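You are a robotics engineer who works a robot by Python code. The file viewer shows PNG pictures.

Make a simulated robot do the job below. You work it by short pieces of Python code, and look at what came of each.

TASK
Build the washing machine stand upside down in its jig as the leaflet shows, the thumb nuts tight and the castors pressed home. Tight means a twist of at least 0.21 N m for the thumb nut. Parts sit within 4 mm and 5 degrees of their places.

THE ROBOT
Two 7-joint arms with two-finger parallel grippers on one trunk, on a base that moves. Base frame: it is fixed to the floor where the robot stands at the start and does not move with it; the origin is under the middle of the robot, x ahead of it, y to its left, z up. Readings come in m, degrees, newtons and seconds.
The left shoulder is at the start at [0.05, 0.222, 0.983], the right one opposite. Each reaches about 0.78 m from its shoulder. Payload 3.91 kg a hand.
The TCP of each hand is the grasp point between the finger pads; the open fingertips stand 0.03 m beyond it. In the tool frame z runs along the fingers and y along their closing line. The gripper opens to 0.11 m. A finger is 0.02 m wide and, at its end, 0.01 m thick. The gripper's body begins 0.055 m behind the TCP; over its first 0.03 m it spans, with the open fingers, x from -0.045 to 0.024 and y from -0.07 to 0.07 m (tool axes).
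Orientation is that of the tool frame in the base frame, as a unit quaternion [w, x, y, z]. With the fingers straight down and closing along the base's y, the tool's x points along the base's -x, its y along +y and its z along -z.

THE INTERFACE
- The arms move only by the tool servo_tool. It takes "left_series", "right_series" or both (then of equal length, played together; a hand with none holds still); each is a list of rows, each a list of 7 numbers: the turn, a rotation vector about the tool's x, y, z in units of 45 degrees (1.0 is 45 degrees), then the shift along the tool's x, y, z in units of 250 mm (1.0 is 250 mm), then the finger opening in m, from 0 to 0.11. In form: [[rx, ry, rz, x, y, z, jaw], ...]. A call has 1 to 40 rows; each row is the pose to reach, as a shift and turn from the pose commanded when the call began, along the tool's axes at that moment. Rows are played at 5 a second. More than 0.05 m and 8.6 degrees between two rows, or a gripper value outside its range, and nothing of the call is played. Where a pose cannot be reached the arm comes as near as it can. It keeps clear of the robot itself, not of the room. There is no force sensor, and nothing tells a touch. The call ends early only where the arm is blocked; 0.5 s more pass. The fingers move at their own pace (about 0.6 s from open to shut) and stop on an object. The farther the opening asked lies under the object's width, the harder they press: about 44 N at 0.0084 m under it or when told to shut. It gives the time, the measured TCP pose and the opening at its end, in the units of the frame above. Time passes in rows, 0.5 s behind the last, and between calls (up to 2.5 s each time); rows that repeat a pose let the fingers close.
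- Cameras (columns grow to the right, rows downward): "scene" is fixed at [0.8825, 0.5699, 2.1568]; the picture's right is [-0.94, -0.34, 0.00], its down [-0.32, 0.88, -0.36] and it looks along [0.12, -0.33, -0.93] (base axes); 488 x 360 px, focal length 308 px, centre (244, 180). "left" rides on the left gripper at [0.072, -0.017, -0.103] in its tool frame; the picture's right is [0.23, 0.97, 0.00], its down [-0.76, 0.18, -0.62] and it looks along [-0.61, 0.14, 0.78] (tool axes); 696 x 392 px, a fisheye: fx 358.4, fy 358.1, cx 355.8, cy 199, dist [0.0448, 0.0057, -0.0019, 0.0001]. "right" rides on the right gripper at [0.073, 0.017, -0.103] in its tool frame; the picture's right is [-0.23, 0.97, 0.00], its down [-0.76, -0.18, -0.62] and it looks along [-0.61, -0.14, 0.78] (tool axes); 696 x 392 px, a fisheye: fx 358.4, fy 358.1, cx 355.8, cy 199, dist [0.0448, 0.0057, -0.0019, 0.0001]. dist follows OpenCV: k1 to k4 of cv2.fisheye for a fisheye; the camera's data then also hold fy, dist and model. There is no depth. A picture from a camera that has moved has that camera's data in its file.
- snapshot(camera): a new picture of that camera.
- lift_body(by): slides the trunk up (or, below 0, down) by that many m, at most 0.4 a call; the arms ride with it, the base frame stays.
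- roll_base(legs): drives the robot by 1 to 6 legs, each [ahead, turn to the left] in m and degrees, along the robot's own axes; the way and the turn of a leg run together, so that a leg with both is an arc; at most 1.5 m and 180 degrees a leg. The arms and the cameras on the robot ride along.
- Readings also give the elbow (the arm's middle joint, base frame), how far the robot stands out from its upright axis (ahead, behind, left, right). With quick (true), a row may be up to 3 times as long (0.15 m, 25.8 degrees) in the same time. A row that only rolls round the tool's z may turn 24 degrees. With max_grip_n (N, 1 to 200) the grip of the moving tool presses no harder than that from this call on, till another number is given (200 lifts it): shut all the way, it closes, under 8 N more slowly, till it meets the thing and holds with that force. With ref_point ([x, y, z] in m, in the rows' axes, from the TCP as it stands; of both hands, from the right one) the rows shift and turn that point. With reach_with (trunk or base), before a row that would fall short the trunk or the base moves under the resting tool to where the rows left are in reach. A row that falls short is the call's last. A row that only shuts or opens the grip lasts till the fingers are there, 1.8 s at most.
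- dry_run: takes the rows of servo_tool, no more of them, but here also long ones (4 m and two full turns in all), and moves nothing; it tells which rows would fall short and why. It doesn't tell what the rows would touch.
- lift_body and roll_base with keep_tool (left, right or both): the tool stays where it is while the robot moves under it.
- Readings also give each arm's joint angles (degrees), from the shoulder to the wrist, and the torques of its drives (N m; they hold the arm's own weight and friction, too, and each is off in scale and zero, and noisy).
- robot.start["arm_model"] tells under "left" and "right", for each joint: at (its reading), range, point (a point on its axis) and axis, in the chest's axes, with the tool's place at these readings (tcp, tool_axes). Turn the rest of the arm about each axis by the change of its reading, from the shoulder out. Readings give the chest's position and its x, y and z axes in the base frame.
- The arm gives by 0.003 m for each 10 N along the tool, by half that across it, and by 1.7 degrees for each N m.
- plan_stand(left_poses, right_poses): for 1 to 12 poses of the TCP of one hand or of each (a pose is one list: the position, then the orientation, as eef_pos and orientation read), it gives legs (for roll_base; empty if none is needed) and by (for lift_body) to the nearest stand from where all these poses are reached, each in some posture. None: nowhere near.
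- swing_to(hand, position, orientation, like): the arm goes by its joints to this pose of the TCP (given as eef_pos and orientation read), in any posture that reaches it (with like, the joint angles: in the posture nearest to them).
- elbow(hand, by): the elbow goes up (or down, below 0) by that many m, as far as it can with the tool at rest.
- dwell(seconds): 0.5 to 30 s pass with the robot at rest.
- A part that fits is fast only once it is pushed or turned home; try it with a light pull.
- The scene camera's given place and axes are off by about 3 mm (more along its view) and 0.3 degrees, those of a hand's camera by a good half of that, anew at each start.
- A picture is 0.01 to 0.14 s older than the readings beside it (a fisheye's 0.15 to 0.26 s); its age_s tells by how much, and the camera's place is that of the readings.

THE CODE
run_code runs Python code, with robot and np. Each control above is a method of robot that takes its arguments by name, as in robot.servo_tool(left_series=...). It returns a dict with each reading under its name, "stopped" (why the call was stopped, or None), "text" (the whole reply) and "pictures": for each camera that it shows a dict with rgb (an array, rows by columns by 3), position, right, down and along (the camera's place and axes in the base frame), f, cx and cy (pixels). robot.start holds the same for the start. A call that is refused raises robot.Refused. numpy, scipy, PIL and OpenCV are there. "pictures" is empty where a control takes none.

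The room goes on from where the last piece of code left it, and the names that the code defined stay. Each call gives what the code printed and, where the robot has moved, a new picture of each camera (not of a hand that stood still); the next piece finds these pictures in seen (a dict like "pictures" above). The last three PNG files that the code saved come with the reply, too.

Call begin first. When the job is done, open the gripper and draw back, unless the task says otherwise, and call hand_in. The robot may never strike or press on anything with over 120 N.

Request:
begin()

```text
The code runs in /workdir/runs/start0.
time: 0.0
left_eef_pos: [0.3617, 0.1783, 1.1595]
left_orientation: [0.001, 0.0, 1.0, 0.0]
left_width: 0.1101
left_joint angles: [151.9, 30.7, -110.2, 76.9, -41.3, 115.2, -132.2]
left_joint torques: [9.11, -1.35, 3.1, -2.84, 0.07, 0.1, 0.0]
left_elbow: [0.1797, 0.3551, 1.2138]
right_eef_pos: [0.3863, -0.1158, 1.0593]
right_orientation: [0.0, 0.002, 1.0, 0.001]
right_width: 0.11
right_joint angles: [119.3, 29.4, -77.3, 90.0, -61.9, 115.2, -109.9]
right_joint torques: [13.61, -0.71, 3.7, -2.11, 0.18, -0.03, -0.03]
right_elbow: [0.2822, -0.3515, 1.1192]
trunk travel left (down, up): [-0.225, 0.257]
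robot x, y, heading: [-0.001, 0.0007, -0.0]
stands out: [0.432, 0.293, 0.43, 0.418]
chest position: [0.0, -0.0009, 0.9838]
chest axes: [[1.0, 0.0, 0.0], [0.0, 1.0, 0.0], [0.0, 0.0, 1.0]]
at 0 s; pictures: scene, right, left
```

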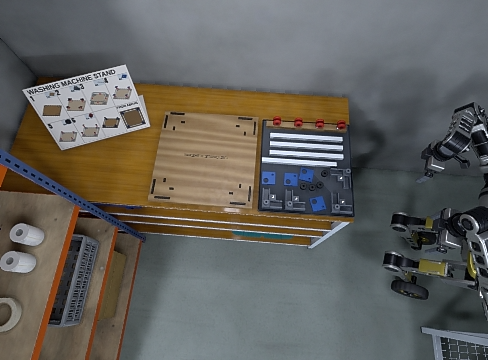

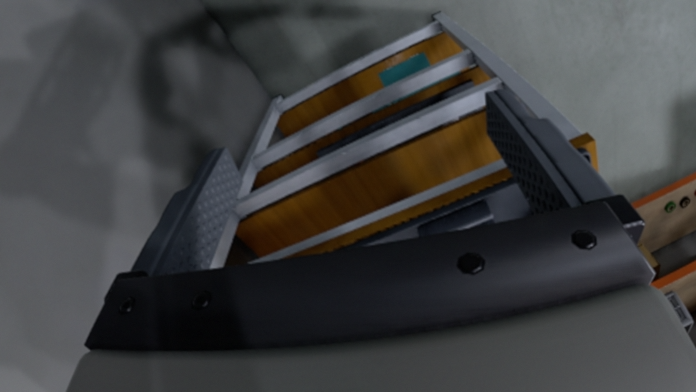

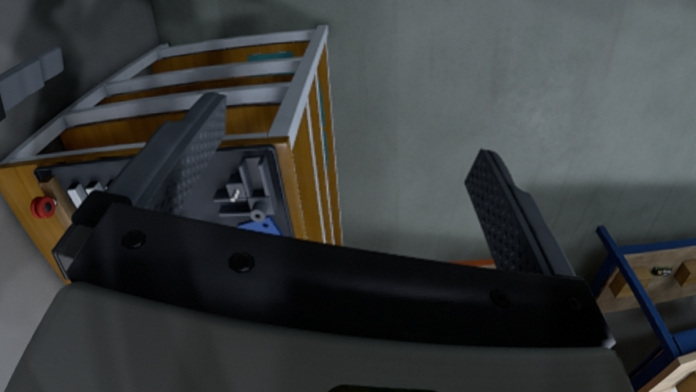

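```python
import numpy as np, cv2, json
from PIL import Image
print(robot.start.keys())
print(robot.start['arm_model'])
p=robot.start['pictures']['scene']
for k,v in robot.start['pictures'].items():
    print(k,{a:b for a,b in v.items() if a!='rgb'})
im=p['rgb']
Image.fromarray(im[50:160,10:170]).resize((1280,880),Image.LANCZOS).save('a.png')
Image.fromarray(im[100:230,140:370]).resize((1380,780),Image.LANCZOS).save('b.png')
Image.fromarray(im).resize((1464,1080),Image.LANCZOS).save('c.png')
```

```text
dict_keys(['stopped', 'text', 'time', 'left_eef_pos', 'left_orientation', 'left_width', 'left_joint angles', 'left_joint torques', 'left_elbow', 'right_eef_pos', 'right_orientation', 'right_width', 'right_joint angles', 'right_joint torques', 'right_elbow', 'trunk travel left (down, up)', 'robot x, y, heading', 'stands out', 'chest position', 'chest axes', 'pictures', 'arm_model'])
{'left': {'at': [151.87, 30.68, -110.16, 76.87, -41.34, 115.16, -132.21], 'range': [[-66.0, 170.0], [-23.0, 147.0], [-147.0, 147.0], [2.0, 144.0], [-164.0, 164.0], [-115.0, 115.0], [-172.0, 172.0]], 'point': [[0.05, 0.1578, 0.0], [0.05, 0.2222, 0.0], [0.0862, 0.2678, 0.0677], [0.1813, 0.3579, 0.2309], [0.2428, 0.3097, 0.2837], [0.3619, 0.1785, 0.367], [0.3619, 0.1785, 0.312]], 'axis': [[0.0, -1.0, 0.0], [-0.8818, 0.0, 0.4715], [-0.4056, -0.5102, -0.7584], [0.7449, 0.2964, -0.5977], [-0.608, 0.6704, -0.4254], [0.7407, 0.6718, 0.0001], [-0.0002, 0.0001, 1.0]], 'slides': [False, False, False, False, False, False, False], 'tcp': [0.3619, 0.1784, 0.177], 'tool_axes': [[-1.0, 0.0, -0.0002], [0.0, 1.0, -0.0001], [0.0002, -0.0001, -1.0]]}, 'right': {'at': [119.32, 29.37, -77.25, 90.02, -61.86, 115.16, -109.89], 'range': [[-66.0, 170.0], [-23.0, 147.0], [-147.0, 147.0], [2.0, 144.0], [-164.0, 164.0], [-115.0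, 115.0], [-172.0, 172.0]], 'point': [[0.05, -0.1578, 0.0], [0.05, -0.2222, 0.0], [0.1178, -0.266, 0.0381], [0.2823, -0.3512, 0.1356], [0.326, -0.2826, 0.1834], [0.3864, -0.1162, 0.2669], [0.3865, -0.1161, 0.2119]], 'axis': [[0.0, -1.0, 0.0], [0.4898, 0.0, -0.8719], [0.7598, -0.4904, 0.4268], [-0.572, -0.1923, 0.7974], [0.3088, 0.8501, 0.4265], [-0.9399, 0.3415, -0.0004], [0.0008, 0.0013, -1.0]], 'slides': [False, False, False, False, False, False, False], 'tcp': [0.3866, -0.1159, 0.0769], 'tool_axes': [[-1.0, 0.0014, -0.0008], [0.0014, 1.0, 0.0013], [0.0008, 0.0013, -1.0]]}}
scene {'position': array([0.8825, 0.5699, 2.1568]), 'right': array([-0.939, -0.344,  0.   ]), 'down': array([-0.3214,  0.8773, -0.3564]), 'along': array([ 0.1226, -0.3346, -0.9343]), 'f': 307.7, 'cx': 244.0, 'cy': 180.0, 'age_s': 0.086}
right {'position': array([ 0.3142, -0.0991,  1.163 ]), 'right': array([0.2287, 0.9735, 0.003 ]), 'down': array([ 0.7606, -0.1806,  0.6236]), 'along': array([ 0.6077, -0.1404, -0.7817]), 'f': 358.4, 'cx': 355.8, 'cy': 199.0, 'fy': 358.1, 'dist': array([ 0.0448,  0.0057, -0.0019,  0.0001]), 'model': 'fisheye', 'age_s': 0.218}
left {'position': array([0.288 , 0.1614, 1.2635]), 'right': array([-0.2256,  0.9742, -0.0011]), 'down': array([0.7622, 0.1771, 0.6226]), 'along': array([ 0.6068,  0.1396, -0.7825]), 'f': 358.4, 'cx': 355.8, 'cy': 199.0, 'fy': 358.1, 'dist': array([ 0.0448,  0.0057, -0.0019,  0.0001]), 'model': 'fisheye', 'age_s': 0.171}
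at 0 s; pictures: a.png, b.png, c.png
```

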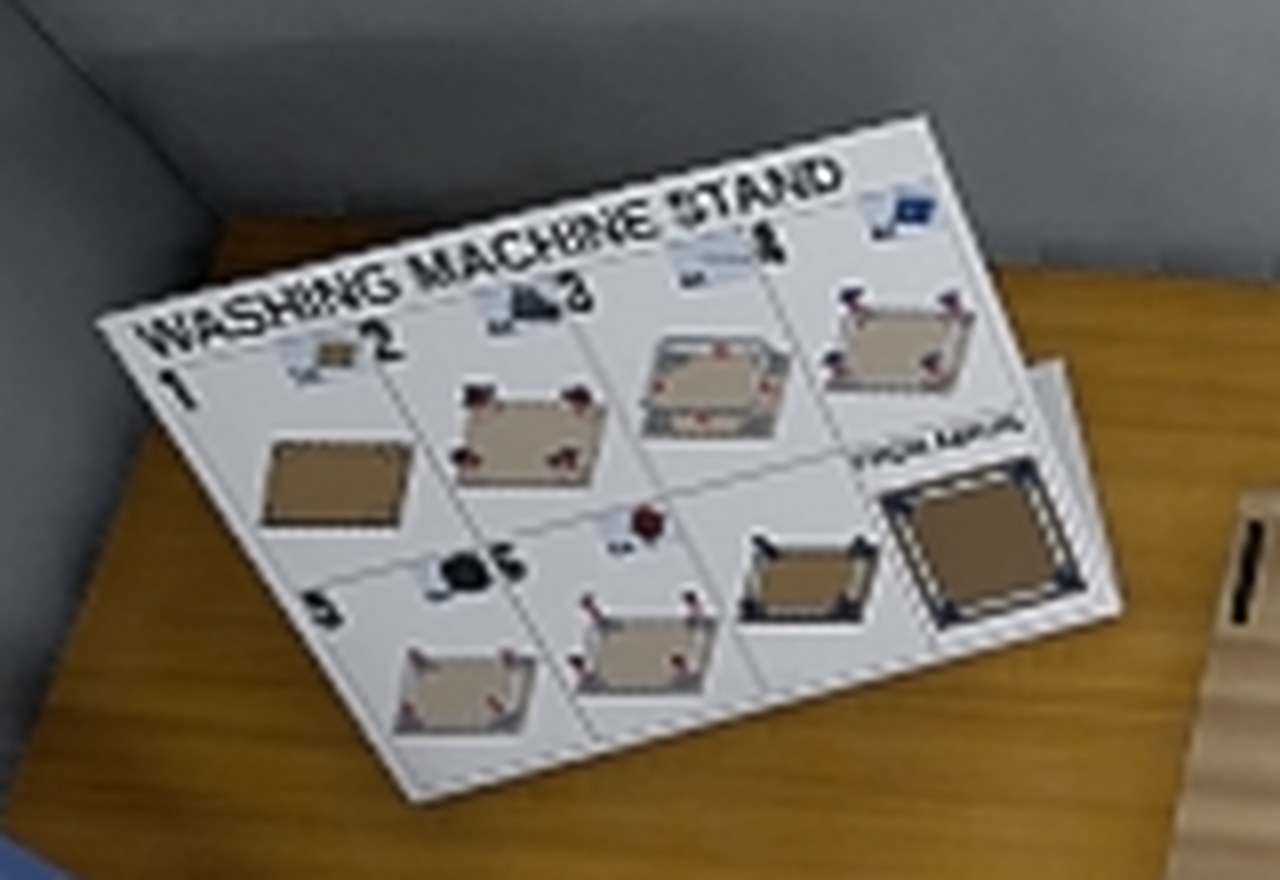

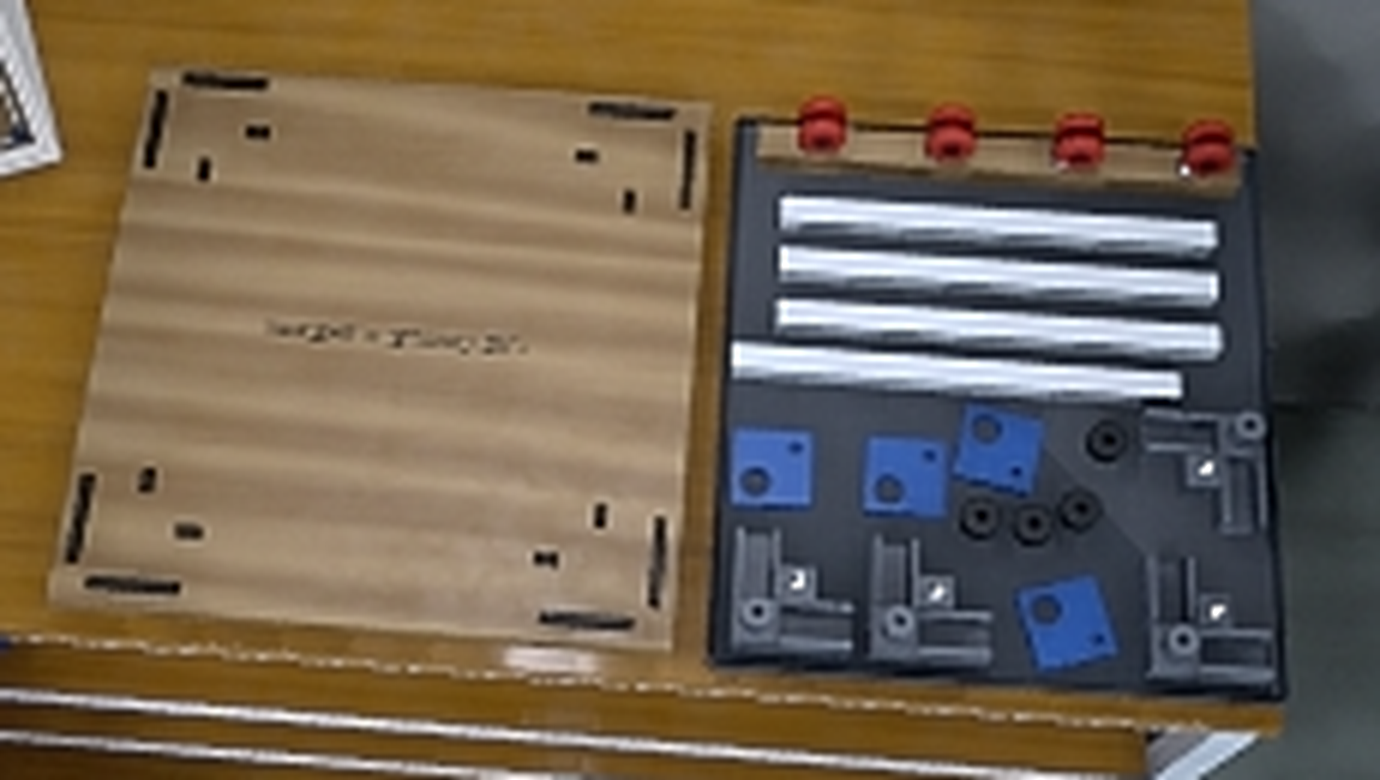

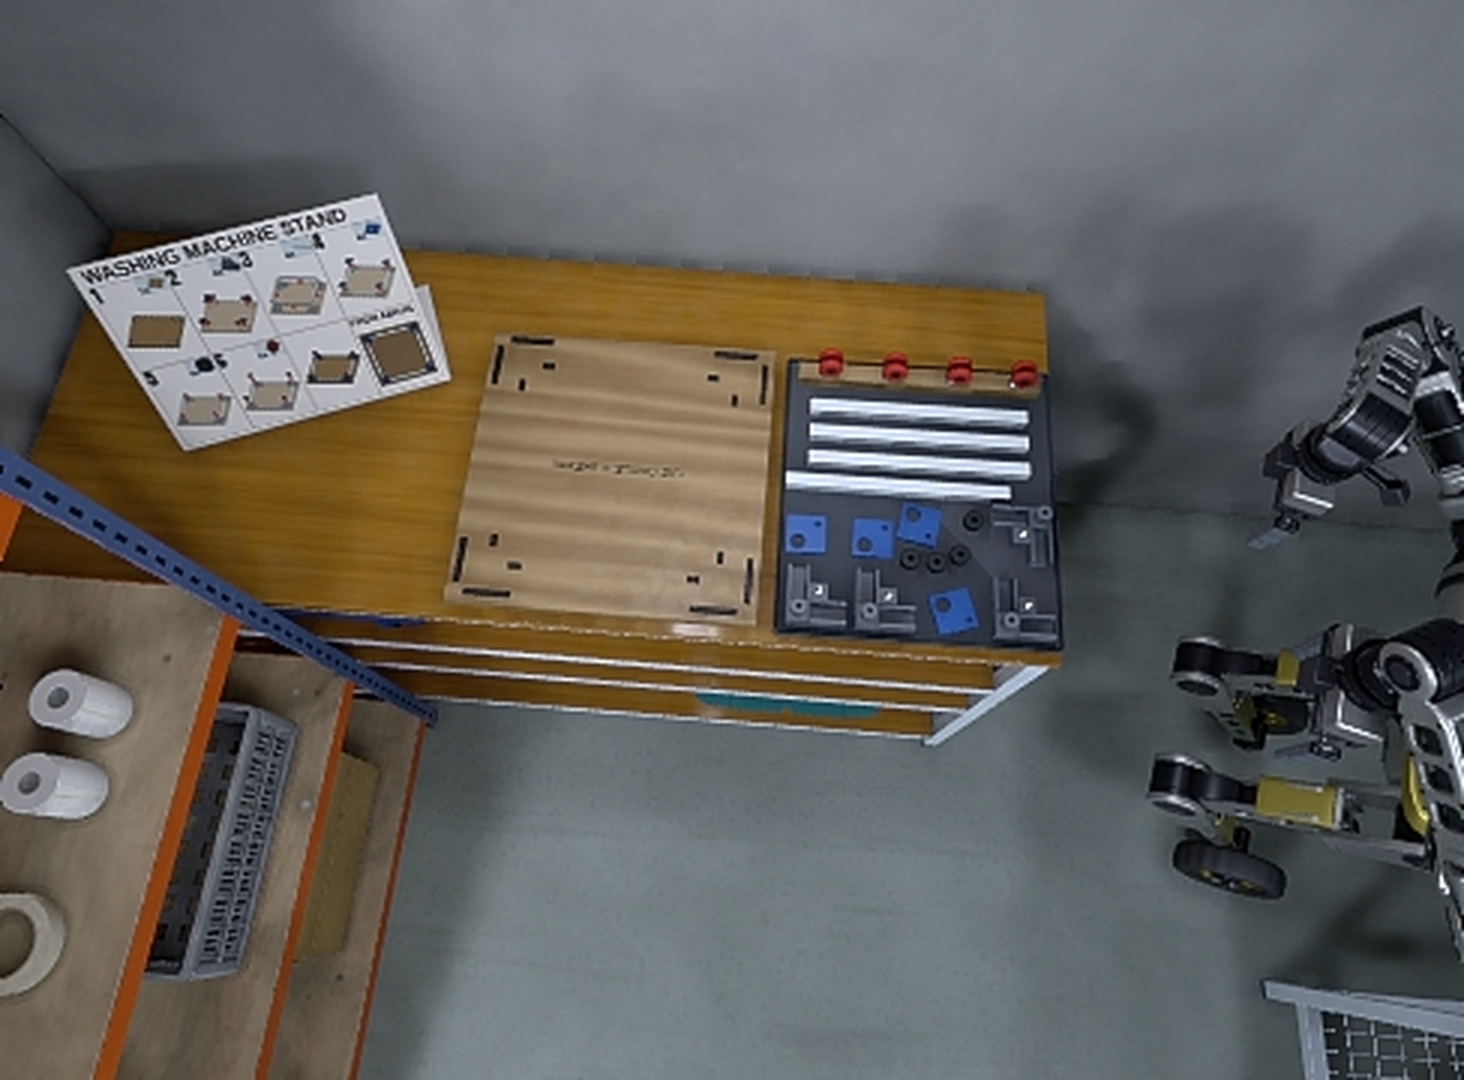

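```python
from scipy.spatial.transform import Rotation as Rot
def ray(p,u,v):
    if p.get('model')=='fisheye':
        K=np.array([[p['f'],0,p['cx']],[0,p['fy'],p['cy']],[0,0,1]])
        x=(u-p['cx'])/p['f']; y=(v-p['cy'])/p['fy']
        td=np.hypot(x,y); k=p['dist']; t=td
        for i in range(15):
            t=td/(1+k[0]*t**2+k[1]*t**4+k[2]*t**6+k[3]*t**8)
        s=np.sin(t)/max(td,1e-9)
        d=x*s*p['right']+y*s*p['down']+np.cos(t)*p['along']
    else:
        d=(u-p['cx'])/p['f']*p['right']+(v-p['cy'])/p['f']*p['down']+p['along']
    return d/np.linalg.norm(d)
def onz(p,u,v,z):
    d=ray(p,u,v); return p['position']+d*(z-p['position'][2])/d[2]
def proj(p,P):
    P=np.asarray(P,float); d=P-p['position']
    x=d@p['right']; y=d@p['down']; z=d@p['along']
    if p.get('model')=='fisheye':
        r=np.hypot(x,y); t=np.arctan2(r,z); k=p['dist']
        td=t*(1+k[0]*t**2+k[1]*t**4+k[2]*t**6+k[3]*t**8)
        s=td/np.maximum(r,1e-9)
        return np.stack([p['cx']+p['f']*x*s,p['cy']+p['fy']*y*s],-1)
    return np.stack([p['cx']+p['f']*x/z,p['cy']+p['f']*y/z],-1)
S0=robot.start['pictures']['scene']
for n,(u,v) in dict(leg=(927,743),shelfleg=(432,720),wallfloor=(1065,503),wallfloor2=(1400,522),wheel=(1230,895),cage=(1268,985)).items():
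    print(n,onz(S0,u/3,v/3,0).round(3))
for z in (0.7,0.75,0.8,0.85,0.9):
    print(z,[onz(S0,u/3,v/3,z).round(3)[:2] for u,v in [(1060,655),(1044,293),(118,232),(240,608)]])
```

```text
leg [0.571 0.113 0.   ]
shelfleg [1.667 0.459 0.   ]
wallfloor [ 0.406 -0.588  0.   ]
wallfloor2 [-0.398 -0.827  0.   ]
wheel [-0.139  0.202  0.   ]
cage [-0.244  0.353  0.   ]
0.7 [array([0.509, 0.053]), array([ 0.694, -0.621]), array([ 2.409, -0.142]), array([1.792, 0.439])]
0.75 [array([0.522, 0.07 ]), array([ 0.7 , -0.58]), array([ 2.357, -0.118]), array([1.76 , 0.443])]
0.8 [array([0.534, 0.088]), array([ 0.707, -0.539]), array([ 2.304, -0.093]), array([1.729, 0.448])]
0.85 [array([0.547, 0.106]), array([ 0.713, -0.498]), array([ 2.252, -0.069]), array([1.698, 0.452])]
0.9 [array([0.56 , 0.124]), array([ 0.72 , -0.457]), array([ 2.199, -0.044]), array([1.667, 0.457])]
at 0 s; pictures: none, as the robot has not moved
```

```python
ST={'r':robot.start}
CMD={}
def q2R(q): return Rot.from_quat([q[1],q[2],q[3],q[0]]).as_matrix()
def R2q(R):
    x,y,z,w=Rot.from_matrix(R).as_quat(); return [float(w),float(x),float(y),float(z)]
def meas(h,r=None):
    r=r or ST['r']; return np.array(r[h+'_eef_pos'],float), q2R(r[h+'_orientation'])
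JAW={'left':0.11,'right':0.11}
def sync(h=None):
    for k in ([h] if h else ['left','right']): CMD[k]=meas(k)
sync()
def upd(r):
    ST['r']=r
    if r.get('stopped'): print('STOPPED:',r['stopped'])
    return r
def Rz(a): return Rot.from_euler('z',a,degrees=True).as_matrix()
def Rx(a): return Rot.from_euler('x',a,degrees=True).as_matrix()
def Ry(a): return Rot.from_euler('y',a,degrees=True).as_matrix()
DOWN=np.diag([-1.,1,-1])
def mkrows(h,poses):
    p0,R0=CMD[h]; rows=[]
    for p,R,j in poses:
        rv=Rot.from_matrix(R0.T@R).as_rotvec(degrees=True)/45
        rows.append([*map(float,rv),*map(float,R0.T@(p-p0)/0.25),float(j)])
    return rows
def interp(p0,R0,p1,R1,j,step=0.04,ang=7.5,nmin=1):
    rv=Rot.from_matrix(R0.T@R1).as_rotvec(degrees=True)
    n=max(nmin,int(np.ceil(np.linalg.norm(p1-p0)/step-1e-6)),int(np.ceil(np.linalg.norm(rv)/ang-1e-6)))
    return [(p0+(p1-p0)*i/n,R0@Rot.from_rotvec(rv*i/n,degrees=True).as_matrix(),j) for i in range(1,n+1)]
def play(h,poses,**kw):
    r=None
    while poses:
        # chunk so that rotation from the start stays under 170 deg
        n=0
        for p,R,j in poses[:40]:
            if Rot.from_matrix(CMD[h][1].T@R).magnitude()>np.radians(170): break
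            n+=1
        ch,poses=poses[:n],poses[n:]
        r=upd(robot.servo_tool(**{h+'_series':mkrows(h,ch)},**kw))
        JAW[h]=ch[-1][2]
        if r.get('stopped'):
            print(r['text'][:600]); sync(h); return r
        CMD[h]=(ch[-1][0].copy(),ch[-1][1].copy())
    return r
def move(h,p=None,R=None,j=None,step=0.04,ang=7.5,**kw):
    p0,R0=CMD[h]
    p=p0 if p is None else np.array(p,float); R=R0 if R is None else R; j=JAW[h] if j is None else j
    return play(h,interp(p0,R0,p,R,j,step,ang),**kw)
def snap(c):
    r=robot.snapshot(camera=c); return r['pictures'][c]
def save(p,n,s=2,box=None,rot=False):
    im=p['rgb'] if isinstance(p,dict) else p
    if box: im=im[box[1]:box[3],box[0]:box[2]]
    I=Image.fromarray(np.ascontiguousarray(im)).resize((int(im.shape[1]*s),int(im.shape[0]*s)),Image.BICUBIC)
    if rot: I=I.rotate(180)
    I.save(n)
def info(h):
    r=ST['r']; p,R=meas(h)
    print(h,'p',p.round(4),'err mm',((p-CMD[h][0])*1000).round(1),'rerr',Rot.from_matrix(R@CMD[h][1].T).as_rotvec(degrees=True).round(2),'w',r[h+'_width'],'q',r[h+'_joint angles'],'tq',r[h+'_joint torques'])
r=robot.dry_run(left_series=mkrows('left',interp(*CMD['left'],CMD['left'][0]+[0,0.1,0.05],Rz(90)@DOWN,0.11)))
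print(r['text'])
r=robot.dry_run(left_series=mkrows('left',interp(*CMD['left'],CMD['left'][0]+[0,0.1,0.05],Rz(-90)@DOWN,0.11)))
print(r['text'])
```

```text
left hand would fall short: row 12, 13 (row 12: joint 1, 3, 6 at its end (1 is at the shoulder); short by 0.01 m and 7.0 degrees; another posture of the arm reaches the last pose; with reach_with the robot looks for a place from which the rows are in reach)
left hand would fall short: row 5, 6, 7, 8, 9, 10, 11, 12, 13 (row 5: joint 6, 7 at its end (1 is at the shoulder); short by 0.006 m and 4.0 degrees; another posture of the arm reaches the last pose; with reach_with the robot looks for a place from which the rows are in reach)
at 0 s; pictures: scene
```

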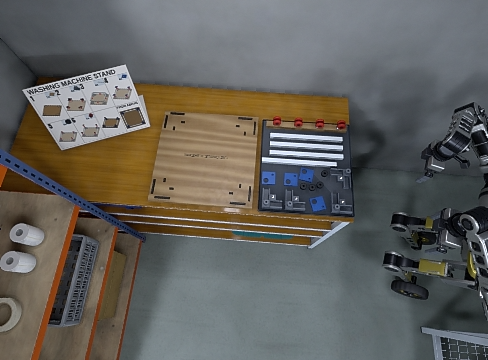

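```python
r=move('left',CMD['left'][0]+[0.03,0.08,0.0],Rz(70)@DOWN)
info('left')
save(r['pictures']['left'],'a.png',2,rot=True)
```

```text
left p [0.3914 0.259  1.1623] err mm [-0.3  0.7  2.8] rerr [-0.    0.    0.21] w 0.1101 q [157.4, 32.7, -127.8, 69.5, -42.2, 114.8, -81.2] tq [8.85, -3.35, 3.34, -2.94, 0.12, 0.1, -0.01]
Traceback (most recent call last):
  File "code4", line 4, in <module>
    save(r['pictures']['left'],'a.png',2,rot=True)
         ~~~~~~~~~~~~~^^^^^^^^
KeyError: 'left'
at 2 s; pictures: scene, left
```

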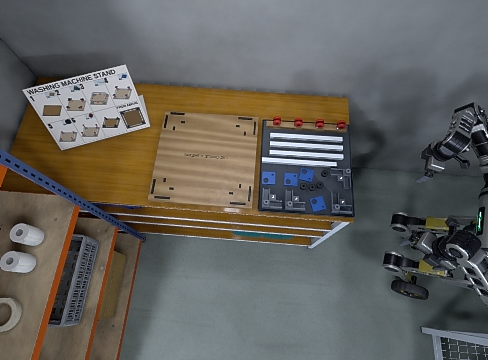

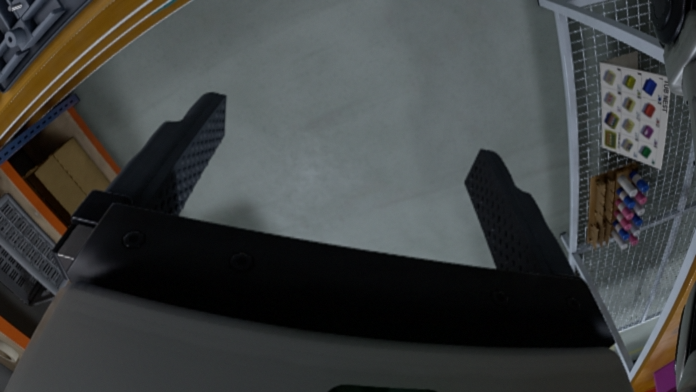

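```python
def tri(obs):
    A=np.zeros((3,3)); b=np.zeros(3); L=[]
    for p,u,v in obs:
        d=ray(p,u,v); M=np.eye(3)-np.outer(d,d); A+=M; b+=M@p['position']; L.append((M,p['position']))
    X=np.linalg.solve(A,b)
    return X,[round(float(np.linalg.norm(M@(X-c)))*1000,1) for M,c in L]
L=seen['left']
print(tri([(L,541,4),(S0,1268/3,988/3)]))
for z in (0,0.1,0.3):
  print(z,[onz(L,u,v,z).round(2) for u,v in [(541,4),(560,15),(660,55),(570,150),(575,245),(563,238),(632,375),(77,97)]])
save(L,'a.png',2,rot=True)
for n,(u,v) in dict(jig=(612,480),tray=(918,505),leaf=(270,330),j1=(497,335),j2=(775,352),j3=(756,623),j4=(445,600)).items(): print(n,onz(S0,u/3,v/3,0.86).round(3))
```

```text
(array([-0.20711592,  0.36682734,  0.08486964]), [6.1, 6.1])
0 [array([-0.26,  0.38,  0.  ]), array([-0.34,  0.42,  0.  ]), array([-0.88,  0.56,  0.  ]), array([-0.49,  1.02,  0.  ]), array([-0.71,  1.67,  0.  ]), array([-0.61,  1.59,  0.  ]), array([-2.58,  4.36,  0.  ]), array([1.65, 0.47, 0.  ])]
0.1 [array([-0.21,  0.37,  0.1 ]), array([-0.28,  0.4 ,  0.1 ]), array([-0.78,  0.53,  0.1 ]), array([-0.42,  0.95,  0.1 ]), array([-0.63,  1.55,  0.1 ]), array([-0.53,  1.48,  0.1 ]), array([-2.35,  4.03,  0.1 ]), array([1.55, 0.45, 0.1 ])]
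0.3 [array([-0.11,  0.33,  0.3 ]), array([-0.17,  0.36,  0.3 ]), array([-0.58,  0.47,  0.3 ]), array([-0.28,  0.82,  0.3 ]), array([-0.45,  1.31,  0.3 ]), array([-0.37,  1.26,  0.3 ]), array([-1.88,  3.37,  0.3 ]), array([1.35, 0.4 , 0.3 ])]
jig [1.26  0.076 0.86 ]
tray [ 0.806 -0.046  0.86 ]
leaf [1.894 0.02  0.86 ]
j1 [ 1.539 -0.1    0.86 ]
j2 [ 1.1   -0.227  0.86 ]
j3 [0.975 0.215 0.86 ]
j4 [1.416 0.339 0.86 ]
at 2 s; pictures: a.png
```

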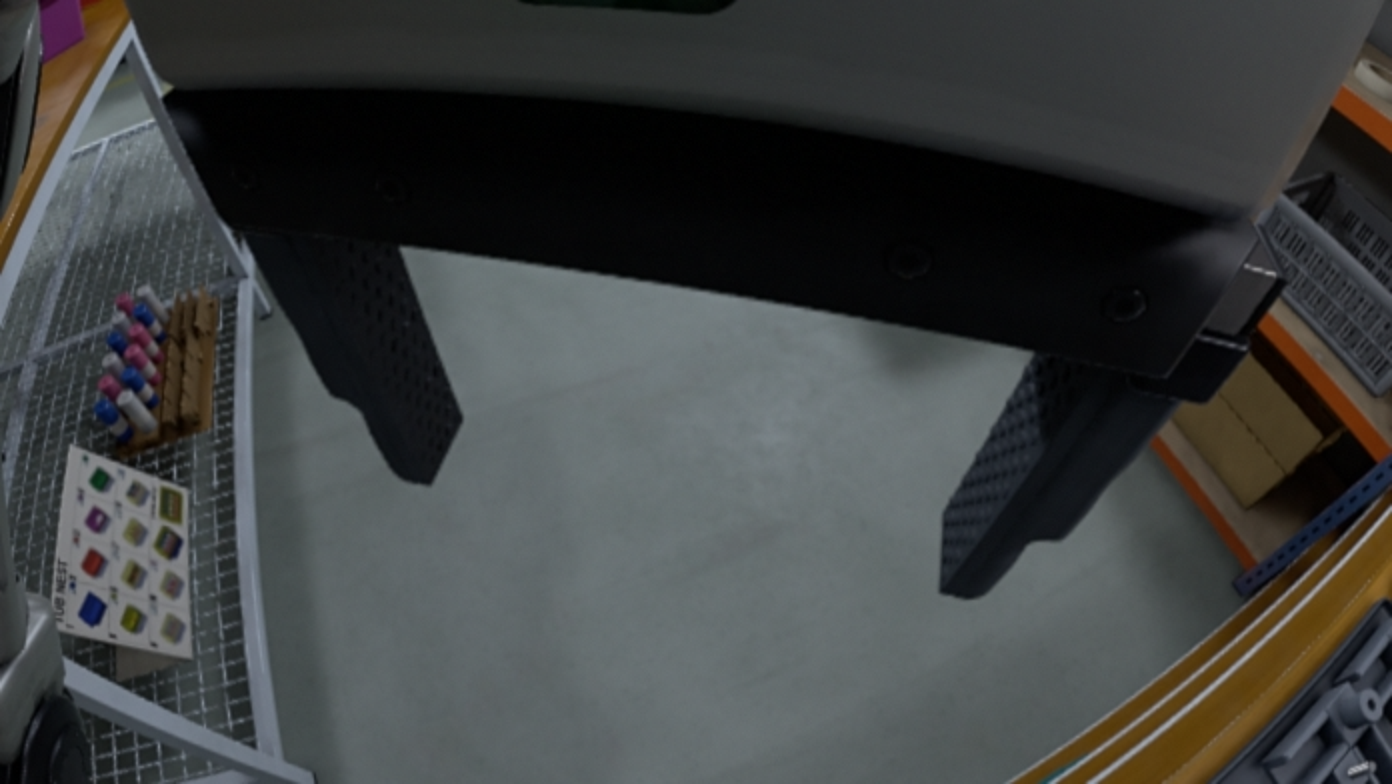

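```python
move('left',[0.36,0.18,1.16],DOWN)
r=upd(robot.lift_body(by=0.12)); print(r['text'])
r=upd(robot.roll_base(legs=[[0,55]])); print(r['text']); sync()
```

```text
time: 6.9
left_eef_pos: [0.3618, 0.1794, 1.279]
left_orientation: [-0.001, -0.001, 1.0, 0.002]
left_width: 0.1101
left_joint angles: [152.1, 30.8, -110.6, 77.1, -41.2, 115.1, -132.2]
left_joint torques: [9.35, -1.84, 3.52, -3.24, 0.1, 0.16, -0.04]
left_elbow: [0.1824, 0.3576, 1.3341]
right_eef_pos: [0.3874, -0.1162, 1.1785]
right_orientation: [0.0, 0.002, 1.0, 0.001]
right_width: 0.11
right_joint angles: [119.1, 29.5, -77.3, 90.2, -62.0, 115.1, -109.8]
right_joint torques: [14.3, -1.21, 4.18, -2.42, 0.3, 0.1, -0.15]
right_elbow: [0.2833, -0.3518, 1.2371]
trunk travel left (down, up): [-0.345, 0.137]
robot x, y, heading: [-0.001, 0.0007, -0.0]
stands out: [0.432, 0.293, 0.43, 0.419]
chest position: [0.0002, 0.0004, 1.1032]
chest axes: [[1.0, 0.0, -0.0002], [0.0, 1.0, 0.0], [0.0002, 0.0, 1.0]]
time: 10.0
left_eef_pos: [0.0624, 0.3981, 1.2809]
left_orientation: [-0.002, -0.459, 0.888, 0.002]
left_width: 0.1101
left_joint angles: [152.1, 30.7, -110.5, 77.1, -41.2, 115.2, -132.2]
left_joint torques: [8.8, -1.88, 2.94, -3.12, 0.0, 0.08, 0.01]
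left_elbow: [-0.1871, 0.3537, 1.3324]
right_eef_pos: [0.319, 0.2483, 1.1798]
right_orientation: [0.002, -0.457, 0.889, 0.001]
right_width: 0.11
right_joint angles: [119.2, 29.4, -77.1, 90.1, -61.9, 115.1, -109.8]
right_joint torques: [13.51, -0.09, 3.92, -1.75, 0.11, -0.05, -0.1]
right_elbow: [0.4515, 0.0307, 1.2406]
trunk travel left (down, up): [-0.346, 0.137]
robot x, y, heading: [-0.0052, -0.0004, 54.6]
stands out: [0.432, 0.293, 0.43, 0.418]
chest position: [-0.0001, 0.0005, 1.1032]
chest axes: [[0.5789, 0.8154, 0.0], [-0.8154, 0.5789, -0.0001], [-0.0001, 0.0001, 1.0]]
at 10 s; pictures: scene, right, left
```

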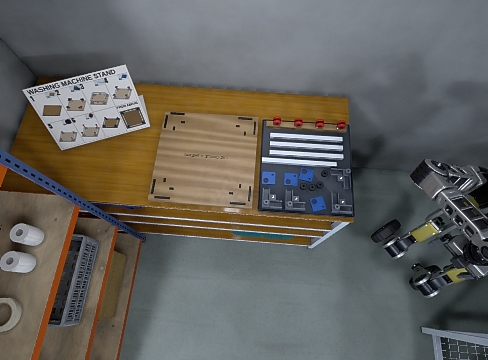

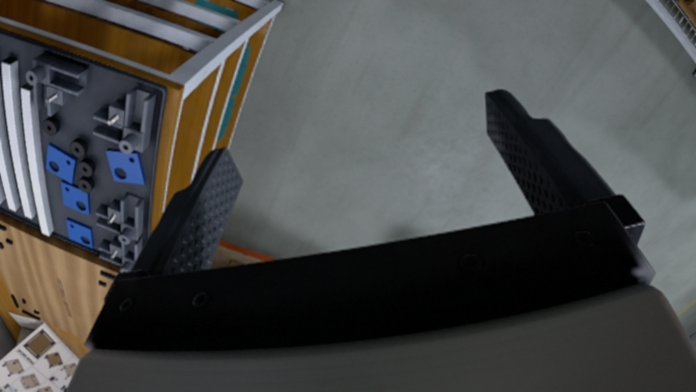

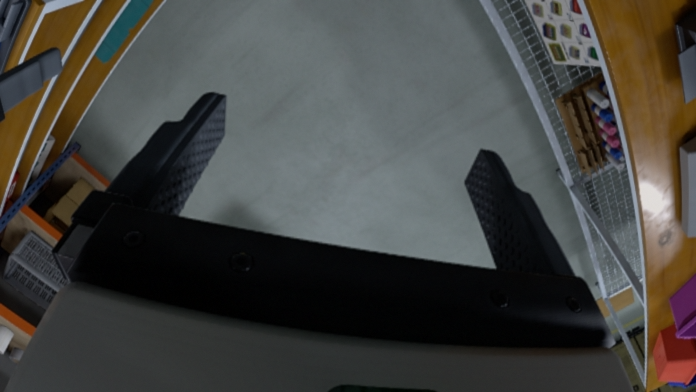

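```python
Rr=seen['right']
print(tri([(Rr,183,83),(S0,1062/3,655/3)]))
print(tri([(Rr,283,3),(S0,927/3,743/3)]))
r=upd(robot.roll_base(legs=[[0.45,0]])); print(r['robot x, y, heading'],r['stands out']); sync()
```

```text
(array([0.53870578, 0.11055952, 0.83300503]), [11.3, 11.3])
(array([ 0.56148934,  0.11164623, -0.0436628 ]), [7.9, 7.9])
[0.2525, 0.3577, 54.1] [0.431, 0.293, 0.43, 0.418]
at 13 s; pictures: scene, right, left
```

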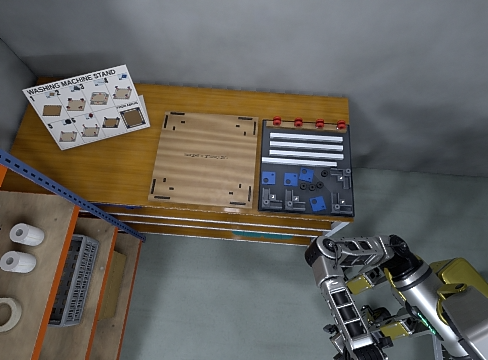

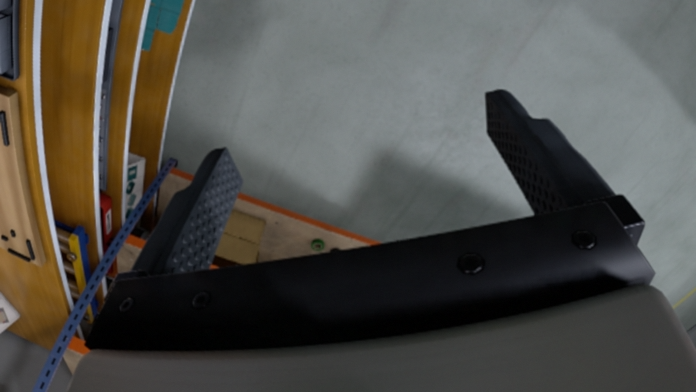

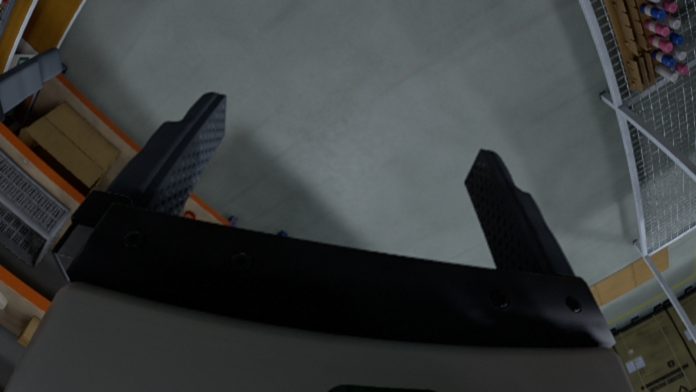

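```python
TH=16.0
E=np.array([np.cos(np.radians(TH)),np.sin(np.radians(TH)),0]); F=np.array([E[1],-E[0],0]); Z=np.array([0,0,1.])
def W(e,f,z): return E*e+F*f+Z*z
def B(P): P=np.asarray(P); return np.array([P@E,P@F,P[2]])
def base():
    x,y,h=ST['r']['robot x, y, heading']; b=B([x,y,0]); return b[0],b[1],h
r=upd(robot.roll_base(legs=[[0.2,0],[0,-38],[0.45,0]])); print(base(),r['stands out']); sync()
```

```text
(np.float64(0.9349008472940774), np.float64(-0.38595775122261267), 15.1) [0.431, 0.293, 0.43, 0.418]
at 19 s; pictures: scene, right, left
```

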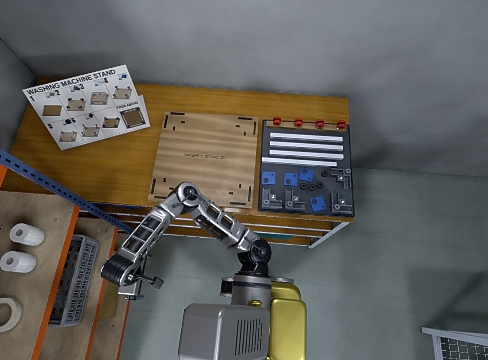

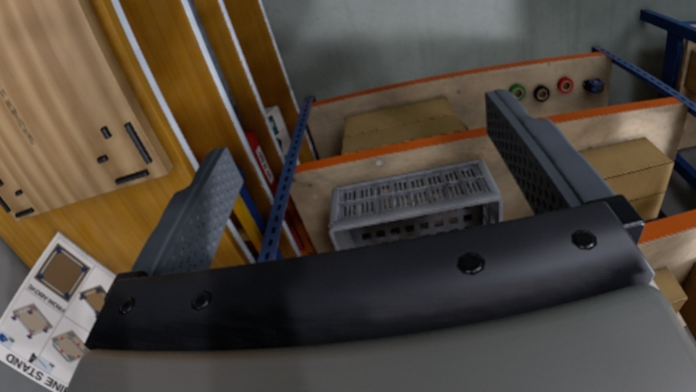

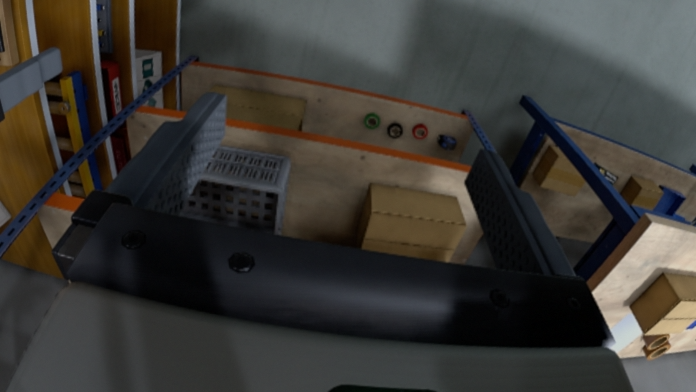

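```python
from scipy.optimize import least_squares
AM=robot.start['arm_model']
def fk_chest(h,q,full=False):
    m=AM[h]; R=np.eye(3); t=np.zeros(3); pts=[]
    for i in range(7):
        a=np.array(m['axis'][i]); a=a/np.linalg.norm(a); c=np.array(m['point'][i])
        pts.append(R@c+t)
        Ri=Rot.from_rotvec(a*np.radians(q[i]-m['at'][i])).as_matrix()
        t=t+R@(c-Ri@c); R=R@Ri
    p=R@np.array(m['tcp'])+t; Rt=R@Rot.from_matrix(np.array(m['tool_axes']).T).as_matrix()
    return (p,Rt,pts) if full else (p,Rt)
def chest(r=None):
    r=r or ST['r']; return np.array(r['chest position']),np.array(r['chest axes']).T
def chest_at(e,f,hd,z): return W(e,f,z),Rz(hd)
def fk(h,q,C=None):
    c,Rc=C or chest(); p,R,pts=fk_chest(h,q,True); return c+Rc@p,Rc@R,[c+Rc@x for x in pts]
for h in ('left','right'):
    p,R,pts=fk(h,ST['r'][h+'_joint angles']); print(p-meas(h)[0],Rot.from_matrix(R@meas(h)[1].T).as_rotvec(degrees=True))
def ik(h,p,R,q0=None,C=None,tries=1,margin=3,seed=0):
    c,Rc=C or chest(); pl=Rc.T@(np.array(p)-c); Rl=Rc.T@R
    rg=np.array(AM[h]['range']); lo=rg[:,0]+margin; hi=rg[:,1]-margin; mid=rg.mean(1); half=(rg[:,1]-rg[:,0])/2
    rng=np.random.default_rng(seed); out=[]
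    for k in range(tries):
        qs=np.clip(np.array(q0 if q0 is not None else ST['r'][h+'_joint angles'],float),lo+.01,hi-.01) if k==0 else rng.uniform(lo,hi)
        def f(q):
            a,b=fk_chest(h,q); return np.r_[(a-pl)*1000,Rot.from_matrix(b@Rl.T).as_rotvec(degrees=True)*3,((q-mid)/half)**3*0.5]
        s=least_squares(f,qs,bounds=(lo,hi),max_nfev=60,xtol=1e-4,ftol=1e-4)
        out.append((float(np.linalg.norm(s.fun[:6])),s.x))
    return out if tries>1 else out[0]
CAM={'left':(np.array([0.072,-0.017,-0.103]),),'right':(np.array([0.073,0.017,-0.103]),)}
for h in ('left','right'):
    p,R=meas(h); c=seen[h]
    CAM[h]=(R.T@(c['position']-p),R.T@np.stack([c['right'],c['down'],c['along']],1))
    print(h,CAM[h])
def lookpose(h,campos,target,up,uv=(356,110)):
    # camera at campos, pixel uv sees target; 'up' = world direction that points to the picture's bottom
    t,Rc=CAM[h]
    fake=dict(seen[h]); fake.update(right=np.array([1.,0,0]),down=np.array([0,1.,0]),along=np.array([0,0,1.]))
    d=ray(fake,*uv); w=np.array(target)-np.array(campos); w/=np.linalg.norm(w)
    def fr(a,b):
        b=b-a*(a@b); b/=np.linalg.norm(b); return np.stack([np.cross(b,a),b,a],1)
    Rw=fr(w,np.array(up,float))@fr(d,np.array([0,1.,0])).T
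    R=Rw@Rc.T; R=Rot.from_matrix(R).as_matrix()
    return np.array(campos)-R@t,R
Rr=seen['right']; 
X,e=tri([(Rr,59,232),(S0,450/3,380/3)]); print(B(X),e)
for u,v,a,b in [(169,173,445,600)]:
    X,e=tri([(Rr,u,v),(S0,a/3,b/3)]); print(B(X),e)
```

```text
[1.38819159e-06 4.42782241e-04 6.84527701e-07] [0.04184893 0.07358172 0.04918303]
[-3.31709267e-04 -4.21621384e-05 -5.03956747e-04] [-0.03275    -0.0258456   0.05793621]
left (array([ 0.07359679, -0.01553139, -0.10380861]), array([[ 0.22749809, -0.76191137, -0.60636314],
       [ 0.97376425,  0.17718307,  0.14269763],
       [-0.00132163, -0.62291607,  0.78217985]]))
right (array([ 0.07281418,  0.01616383, -0.10268693]), array([[-2.25658857e-01, -7.61292876e-01, -6.07850338e-01],
       [ 9.74186712e-01, -1.75815249e-01, -1.41413681e-01],
       [ 8.89603540e-04, -6.24053544e-01,  7.81377910e-01]]))
[1.51568643 0.43766048 0.84868033] [2.3, 2.3]
[1.45452637 0.06546252 0.85713143] [0.7, 0.7]
at 19 s; pictures: none, as the robot has not moved
```

```python
ll=onz(S0,187/3,450/3,0.849); lr=onz(S0,450/3,380/3,0.849); print(B(ll),B(lr),np.linalg.norm(ll-lr))
for z in (1.0,1.05,1.1,1.15):
    a=onz(S0,66/3,270/3,z); b=onz(S0,377/3,193/3,z); print(z,B(a).round(3),B(b).round(3),np.linalg.norm(a-b))
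C=chest_at(1.15,-0.385,15,1.103)
for cp in [(1.52,0.15,1.25),(1.45,0.15,1.25)]:
  for up in [Z,-Z,E-F,F-E]:
    p,R=lookpose('right',W(*cp),W(1.78,0.45,0.96),up)
    o=ik('right',p,R,C=C,tries=4); o.sort(key=lambda x:x[0])
    print(cp,up.round(1),B(p).round(2),B(R[:,2]).round(2),round(o[0][0],1),o[0][1].round())
```

```text
[1.90831874 0.28258588 0.849     ] [1.51796685 0.43737767 0.849     ] 0.4199227263801379
1.0 [2.071 0.498 1.   ] [1.633 0.676 1.   ] 0.4725091218979838
1.05 [2.025 0.464 1.05 ] [1.606 0.633 1.05 ] 0.4520860097827529
1.1 [1.979 0.429 1.1  ] [1.579 0.591 1.1  ] 0.4316628976675218
1.15 [1.933 0.394 1.15 ] [1.552 0.548 1.15 ] 0.4112397855522908
(1.52, 0.15, 1.25) [0. 0. 1.] [1.6  0.24 1.2 ] [ 0.32  0.37 -0.87] 0.0 [ 122.   10.   81.   55. -103.  -82.  -36.]
(1.52, 0.15, 1.25) [-0. -0. -1.] [1.58 0.21 1.16] [ 0.64  0.74 -0.2 ] 0.0 [ 67.   1.  50. 112. 155.  73. -49.]
(1.52, 0.15, 1.25) [0.7 1.2 0. ] [1.6  0.21 1.18] [ 0.18  0.83 -0.52] 0.0 [ 124.   67. -104.   84. -140.  103.  133.]
(1.52, 0.15, 1.25) [-0.7 -1.2  0. ] [1.57 0.24 1.18] [ 0.79  0.28 -0.55] 0.0 [ 44. 102. -20.  87.  88. -60. 102.]
(1.45, 0.15, 1.25) [0. 0. 1.] [1.54 0.23 1.2 ] [ 0.4   0.36 -0.84] 0.0 [ 125.    5.   79.   74. -100.  -82.  -57.]
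(1.45, 0.15, 1.25) [-0. -0. -1.] [1.52 0.21 1.16] [ 0.73  0.67 -0.15] 0.0 [ 92.  -6.  73. 122. 157.  79. -88.]
(1.45, 0.15, 1.25) [0.7 1.2 0. ] [1.54 0.2  1.18] [ 0.28  0.82 -0.51] 0.0 [ 118.   80.  -88.  102. -143.  107.  130.]
(1.45, 0.15, 1.25) [-0.7 -1.2  0. ] [1.51 0.24 1.18] [ 0.85  0.21 -0.49] 0.0 [134.  11.  88.  94. -72. -85.  -4.]
at 19 s; pictures: none, as the robot has not moved
```

```python
p,R=lookpose('right',W(1.3,0.17,1.2),W(1.53,0.43,1.0),Z)
print(B(p),B(R[:,2]))
ps=interp(*CMD['right'],p,R,0.11)
print(robot.dry_run(right_series=mkrows('right',ps))['text'])
o=ik('right',p,R,tries=8)
for a,q in o: print(round(a,1),q.round(),B(fk('right',q)[2][3]).round(2))
```

```text
[1.38032735 0.25975205 1.16000167] [ 0.38634996  0.43614757 -0.81271705]
every row is in reach
0.0 [ 126.   72.  -96.   63. -114.   91. -162.] [1.07 0.11 1.17]
44.8 [ 126.   42. -144.    5.  -61.   88.  169.] [1.17 0.03 1.22]
0.0 [ 132.   11.  105.   63. -123.  -58.  -38.] [ 1.19 -0.09  1.29]
0.0 [ 121.   10.   88.   63. -101.  -69.  -43.] [ 1.23 -0.09  1.25]
24.9 [-22. 144. -27.  55. -17.  54. 169.] [1.08 0.02 1.31]
24.2 [  82.   55.   -7.   59. -161.  108.  169.] [1.15 0.08 1.1 ]
0.0 [ -20.  118.   26.   63.  -88.   75. -158.] [1.04 0.09 1.24]
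0.0 [ -19.  119.   23.   63.  -86.   73. -159.] [1.04 0.09 1.24]
at 19 s; pictures: scene
```

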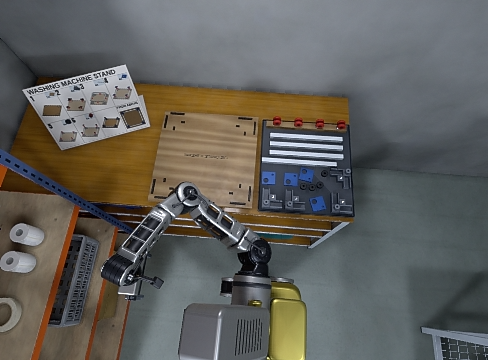

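```python
play('right',ps); info('right')
r=upd(robot.roll_base(legs=[[0.2,0]])); print(base(),r['stands out']); sync()
robot.dwell(seconds=0.5)
P=snap('right'); save(P,'a.png',2.2,rot=True)
```

```text
right p [1.3983 0.1302 1.1605] err mm [-0.2 -0.6  0.5] rerr [0.07 0.33 0.47] w 0.11 q [137.2, 70.6, -111.8, 62.6, -108.0, 87.9, -160.9] tq [10.88, -7.46, 3.54, 0.87, -0.4, -0.54, -0.03]
(np.float64(1.1338131394289885), np.float64(-0.38634509814177925), 14.8) [0.517, 0.293, 0.429, 0.712]
at 24 s; pictures: scene, right, left, a.png
```

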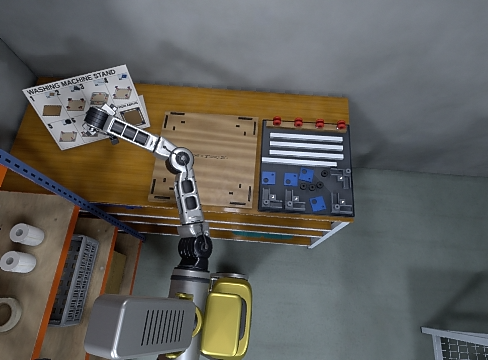

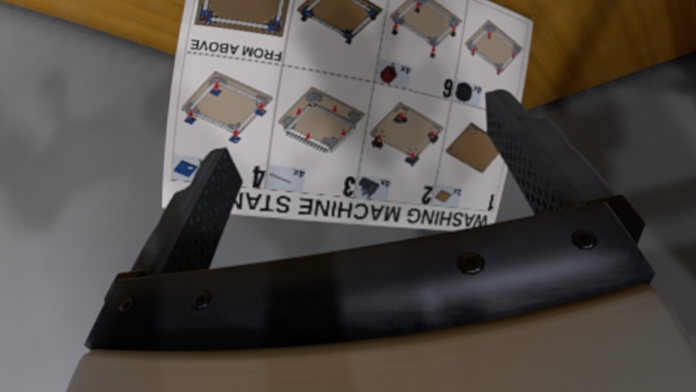

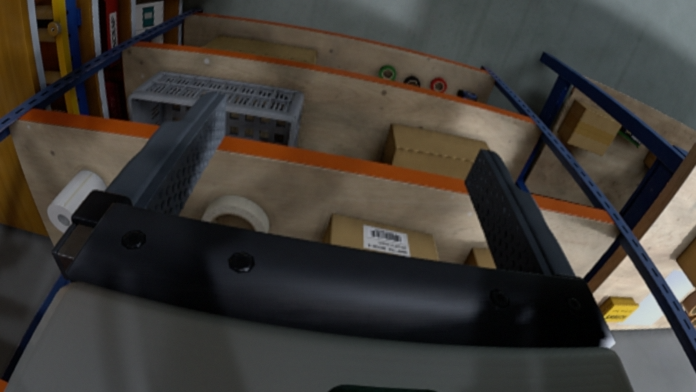

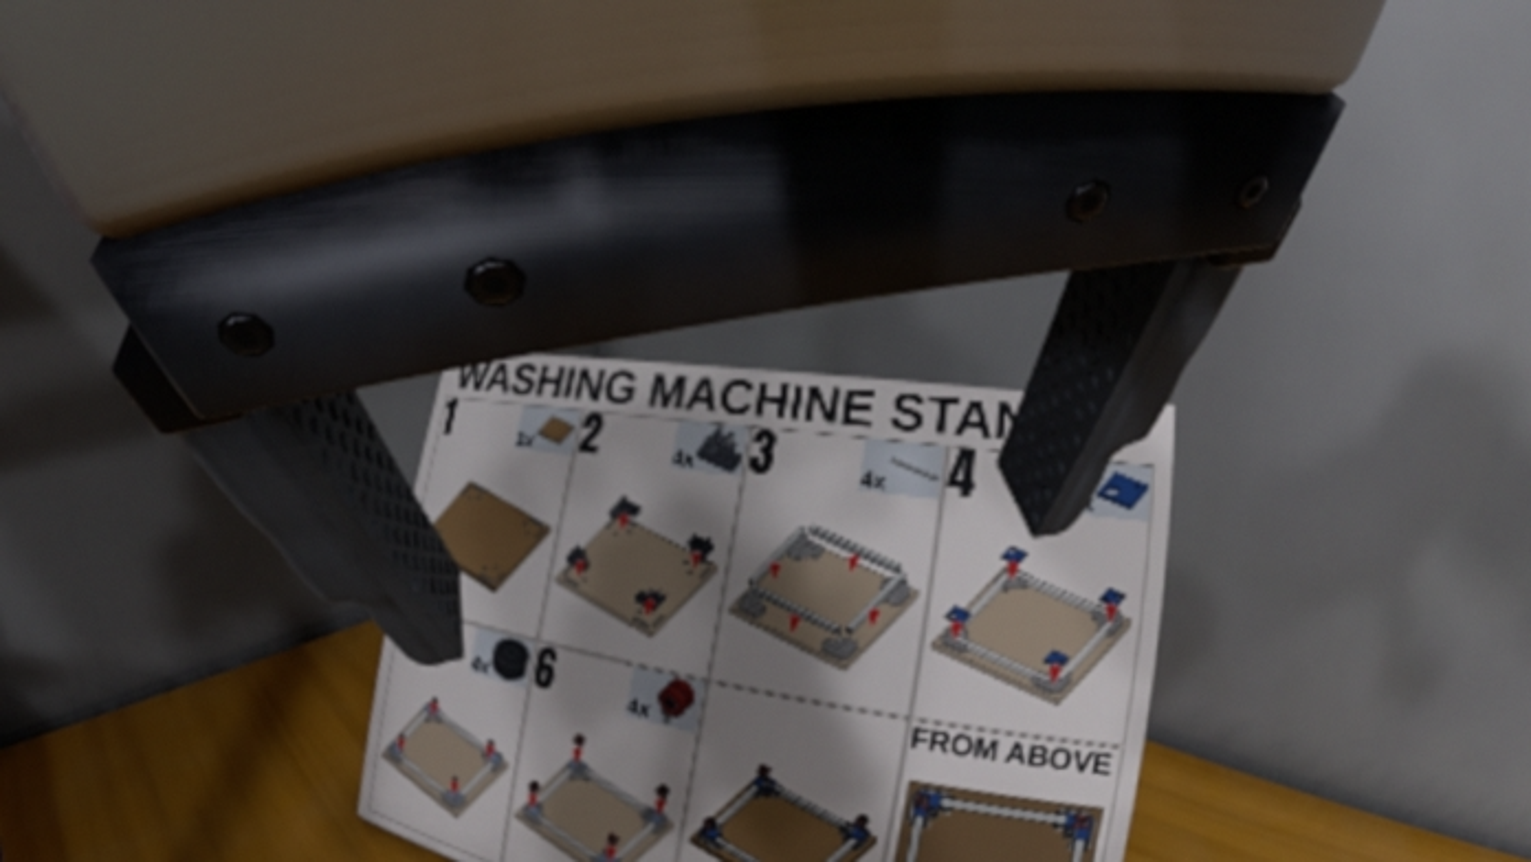

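```python
P1=P
TR,e=tri([(P,163,207),(S0,377/3,193/3)]); print(B(TR),e)
BL,e=tri([(P,533,22),(S0,187/3,450/3)]); print(B(BL),e)
BR=onz(S0,450/3,380/3,BL[2]); print(B(BR))
TL=BL+TR-BR
nrm=np.cross(BR-BL,TR-BR); nrm/=np.linalg.norm(nrm); print(B(nrm))
p,R=lookpose('right',W(1.53,0.2,1.1),W(1.68,0.42,0.935),Z)
print(B(p),B(R[:,2]),(p+0.03*R[:,2]-BL)@nrm,B(CMD['right'][0]))
ps=interp(*CMD['right'],p,R,0.11)
print(robot.dry_run(right_series=mkrows('right',ps))['text'])
```

```text
[1.56856915 0.57893788 1.11293886] [3.1, 3.1]
[1.89984128 0.27441134 0.85680424] [4.5, 4.5]
[1.51490812 0.43295011 0.85680424]
[-0.32557435 -0.79049664  0.5187643 ]
[1.59767133 0.29801305 1.05616152] [ 0.31371546  0.45941518 -0.83097551] 0.156249625059684 [1.57764836 0.266898   1.1598    ]
every row is in reach
at 24 s; pictures: scene
```

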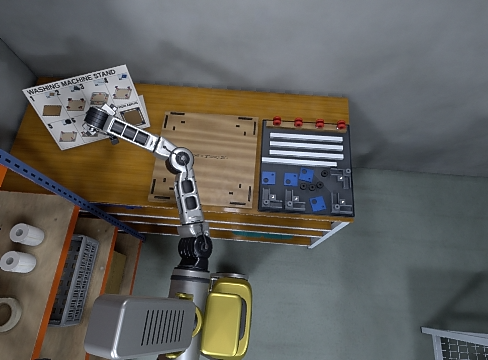

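```python
play('right',ps); info('right')
robot.dwell(seconds=0.5)
P=snap('right'); P2=P
def rect(p,O,U,V,w,h,gain=1.0):
    a,b=np.meshgrid((np.arange(w)+.5)/w,(np.arange(h)+.5)/h)
    X=O+a[...,None]*U+b[...,None]*V
    uv=proj(p,X).astype(np.float32)
    im=cv2.remap(p['rgb'],uv[...,0],uv[...,1],cv2.INTER_CUBIC)
    return np.clip(im.astype(float)*gain,0,255).astype(np.uint8)
Image.fromarray(rect(P2,TL,TR-TL,BL-TL,1500,1060,1.5)).save('a.png')
Image.fromarray(rect(P1,TL,TR-TL,BL-TL,1500,1060,1.5)).save('b.png')
```

```text
right p [1.6182 0.1502 1.0596] err mm [ 0.3 -3.7  3.4] rerr [-0.04 -0.16 -0.  ] w 0.11 q [122.8, 71.0, -114.0, 57.6, -106.6, 74.9, -153.1] tq [10.8, -6.49, 4.31, -0.03, -0.22, -0.51, -0.09]
at 25 s; pictures: scene, right, a.png, b.png
```

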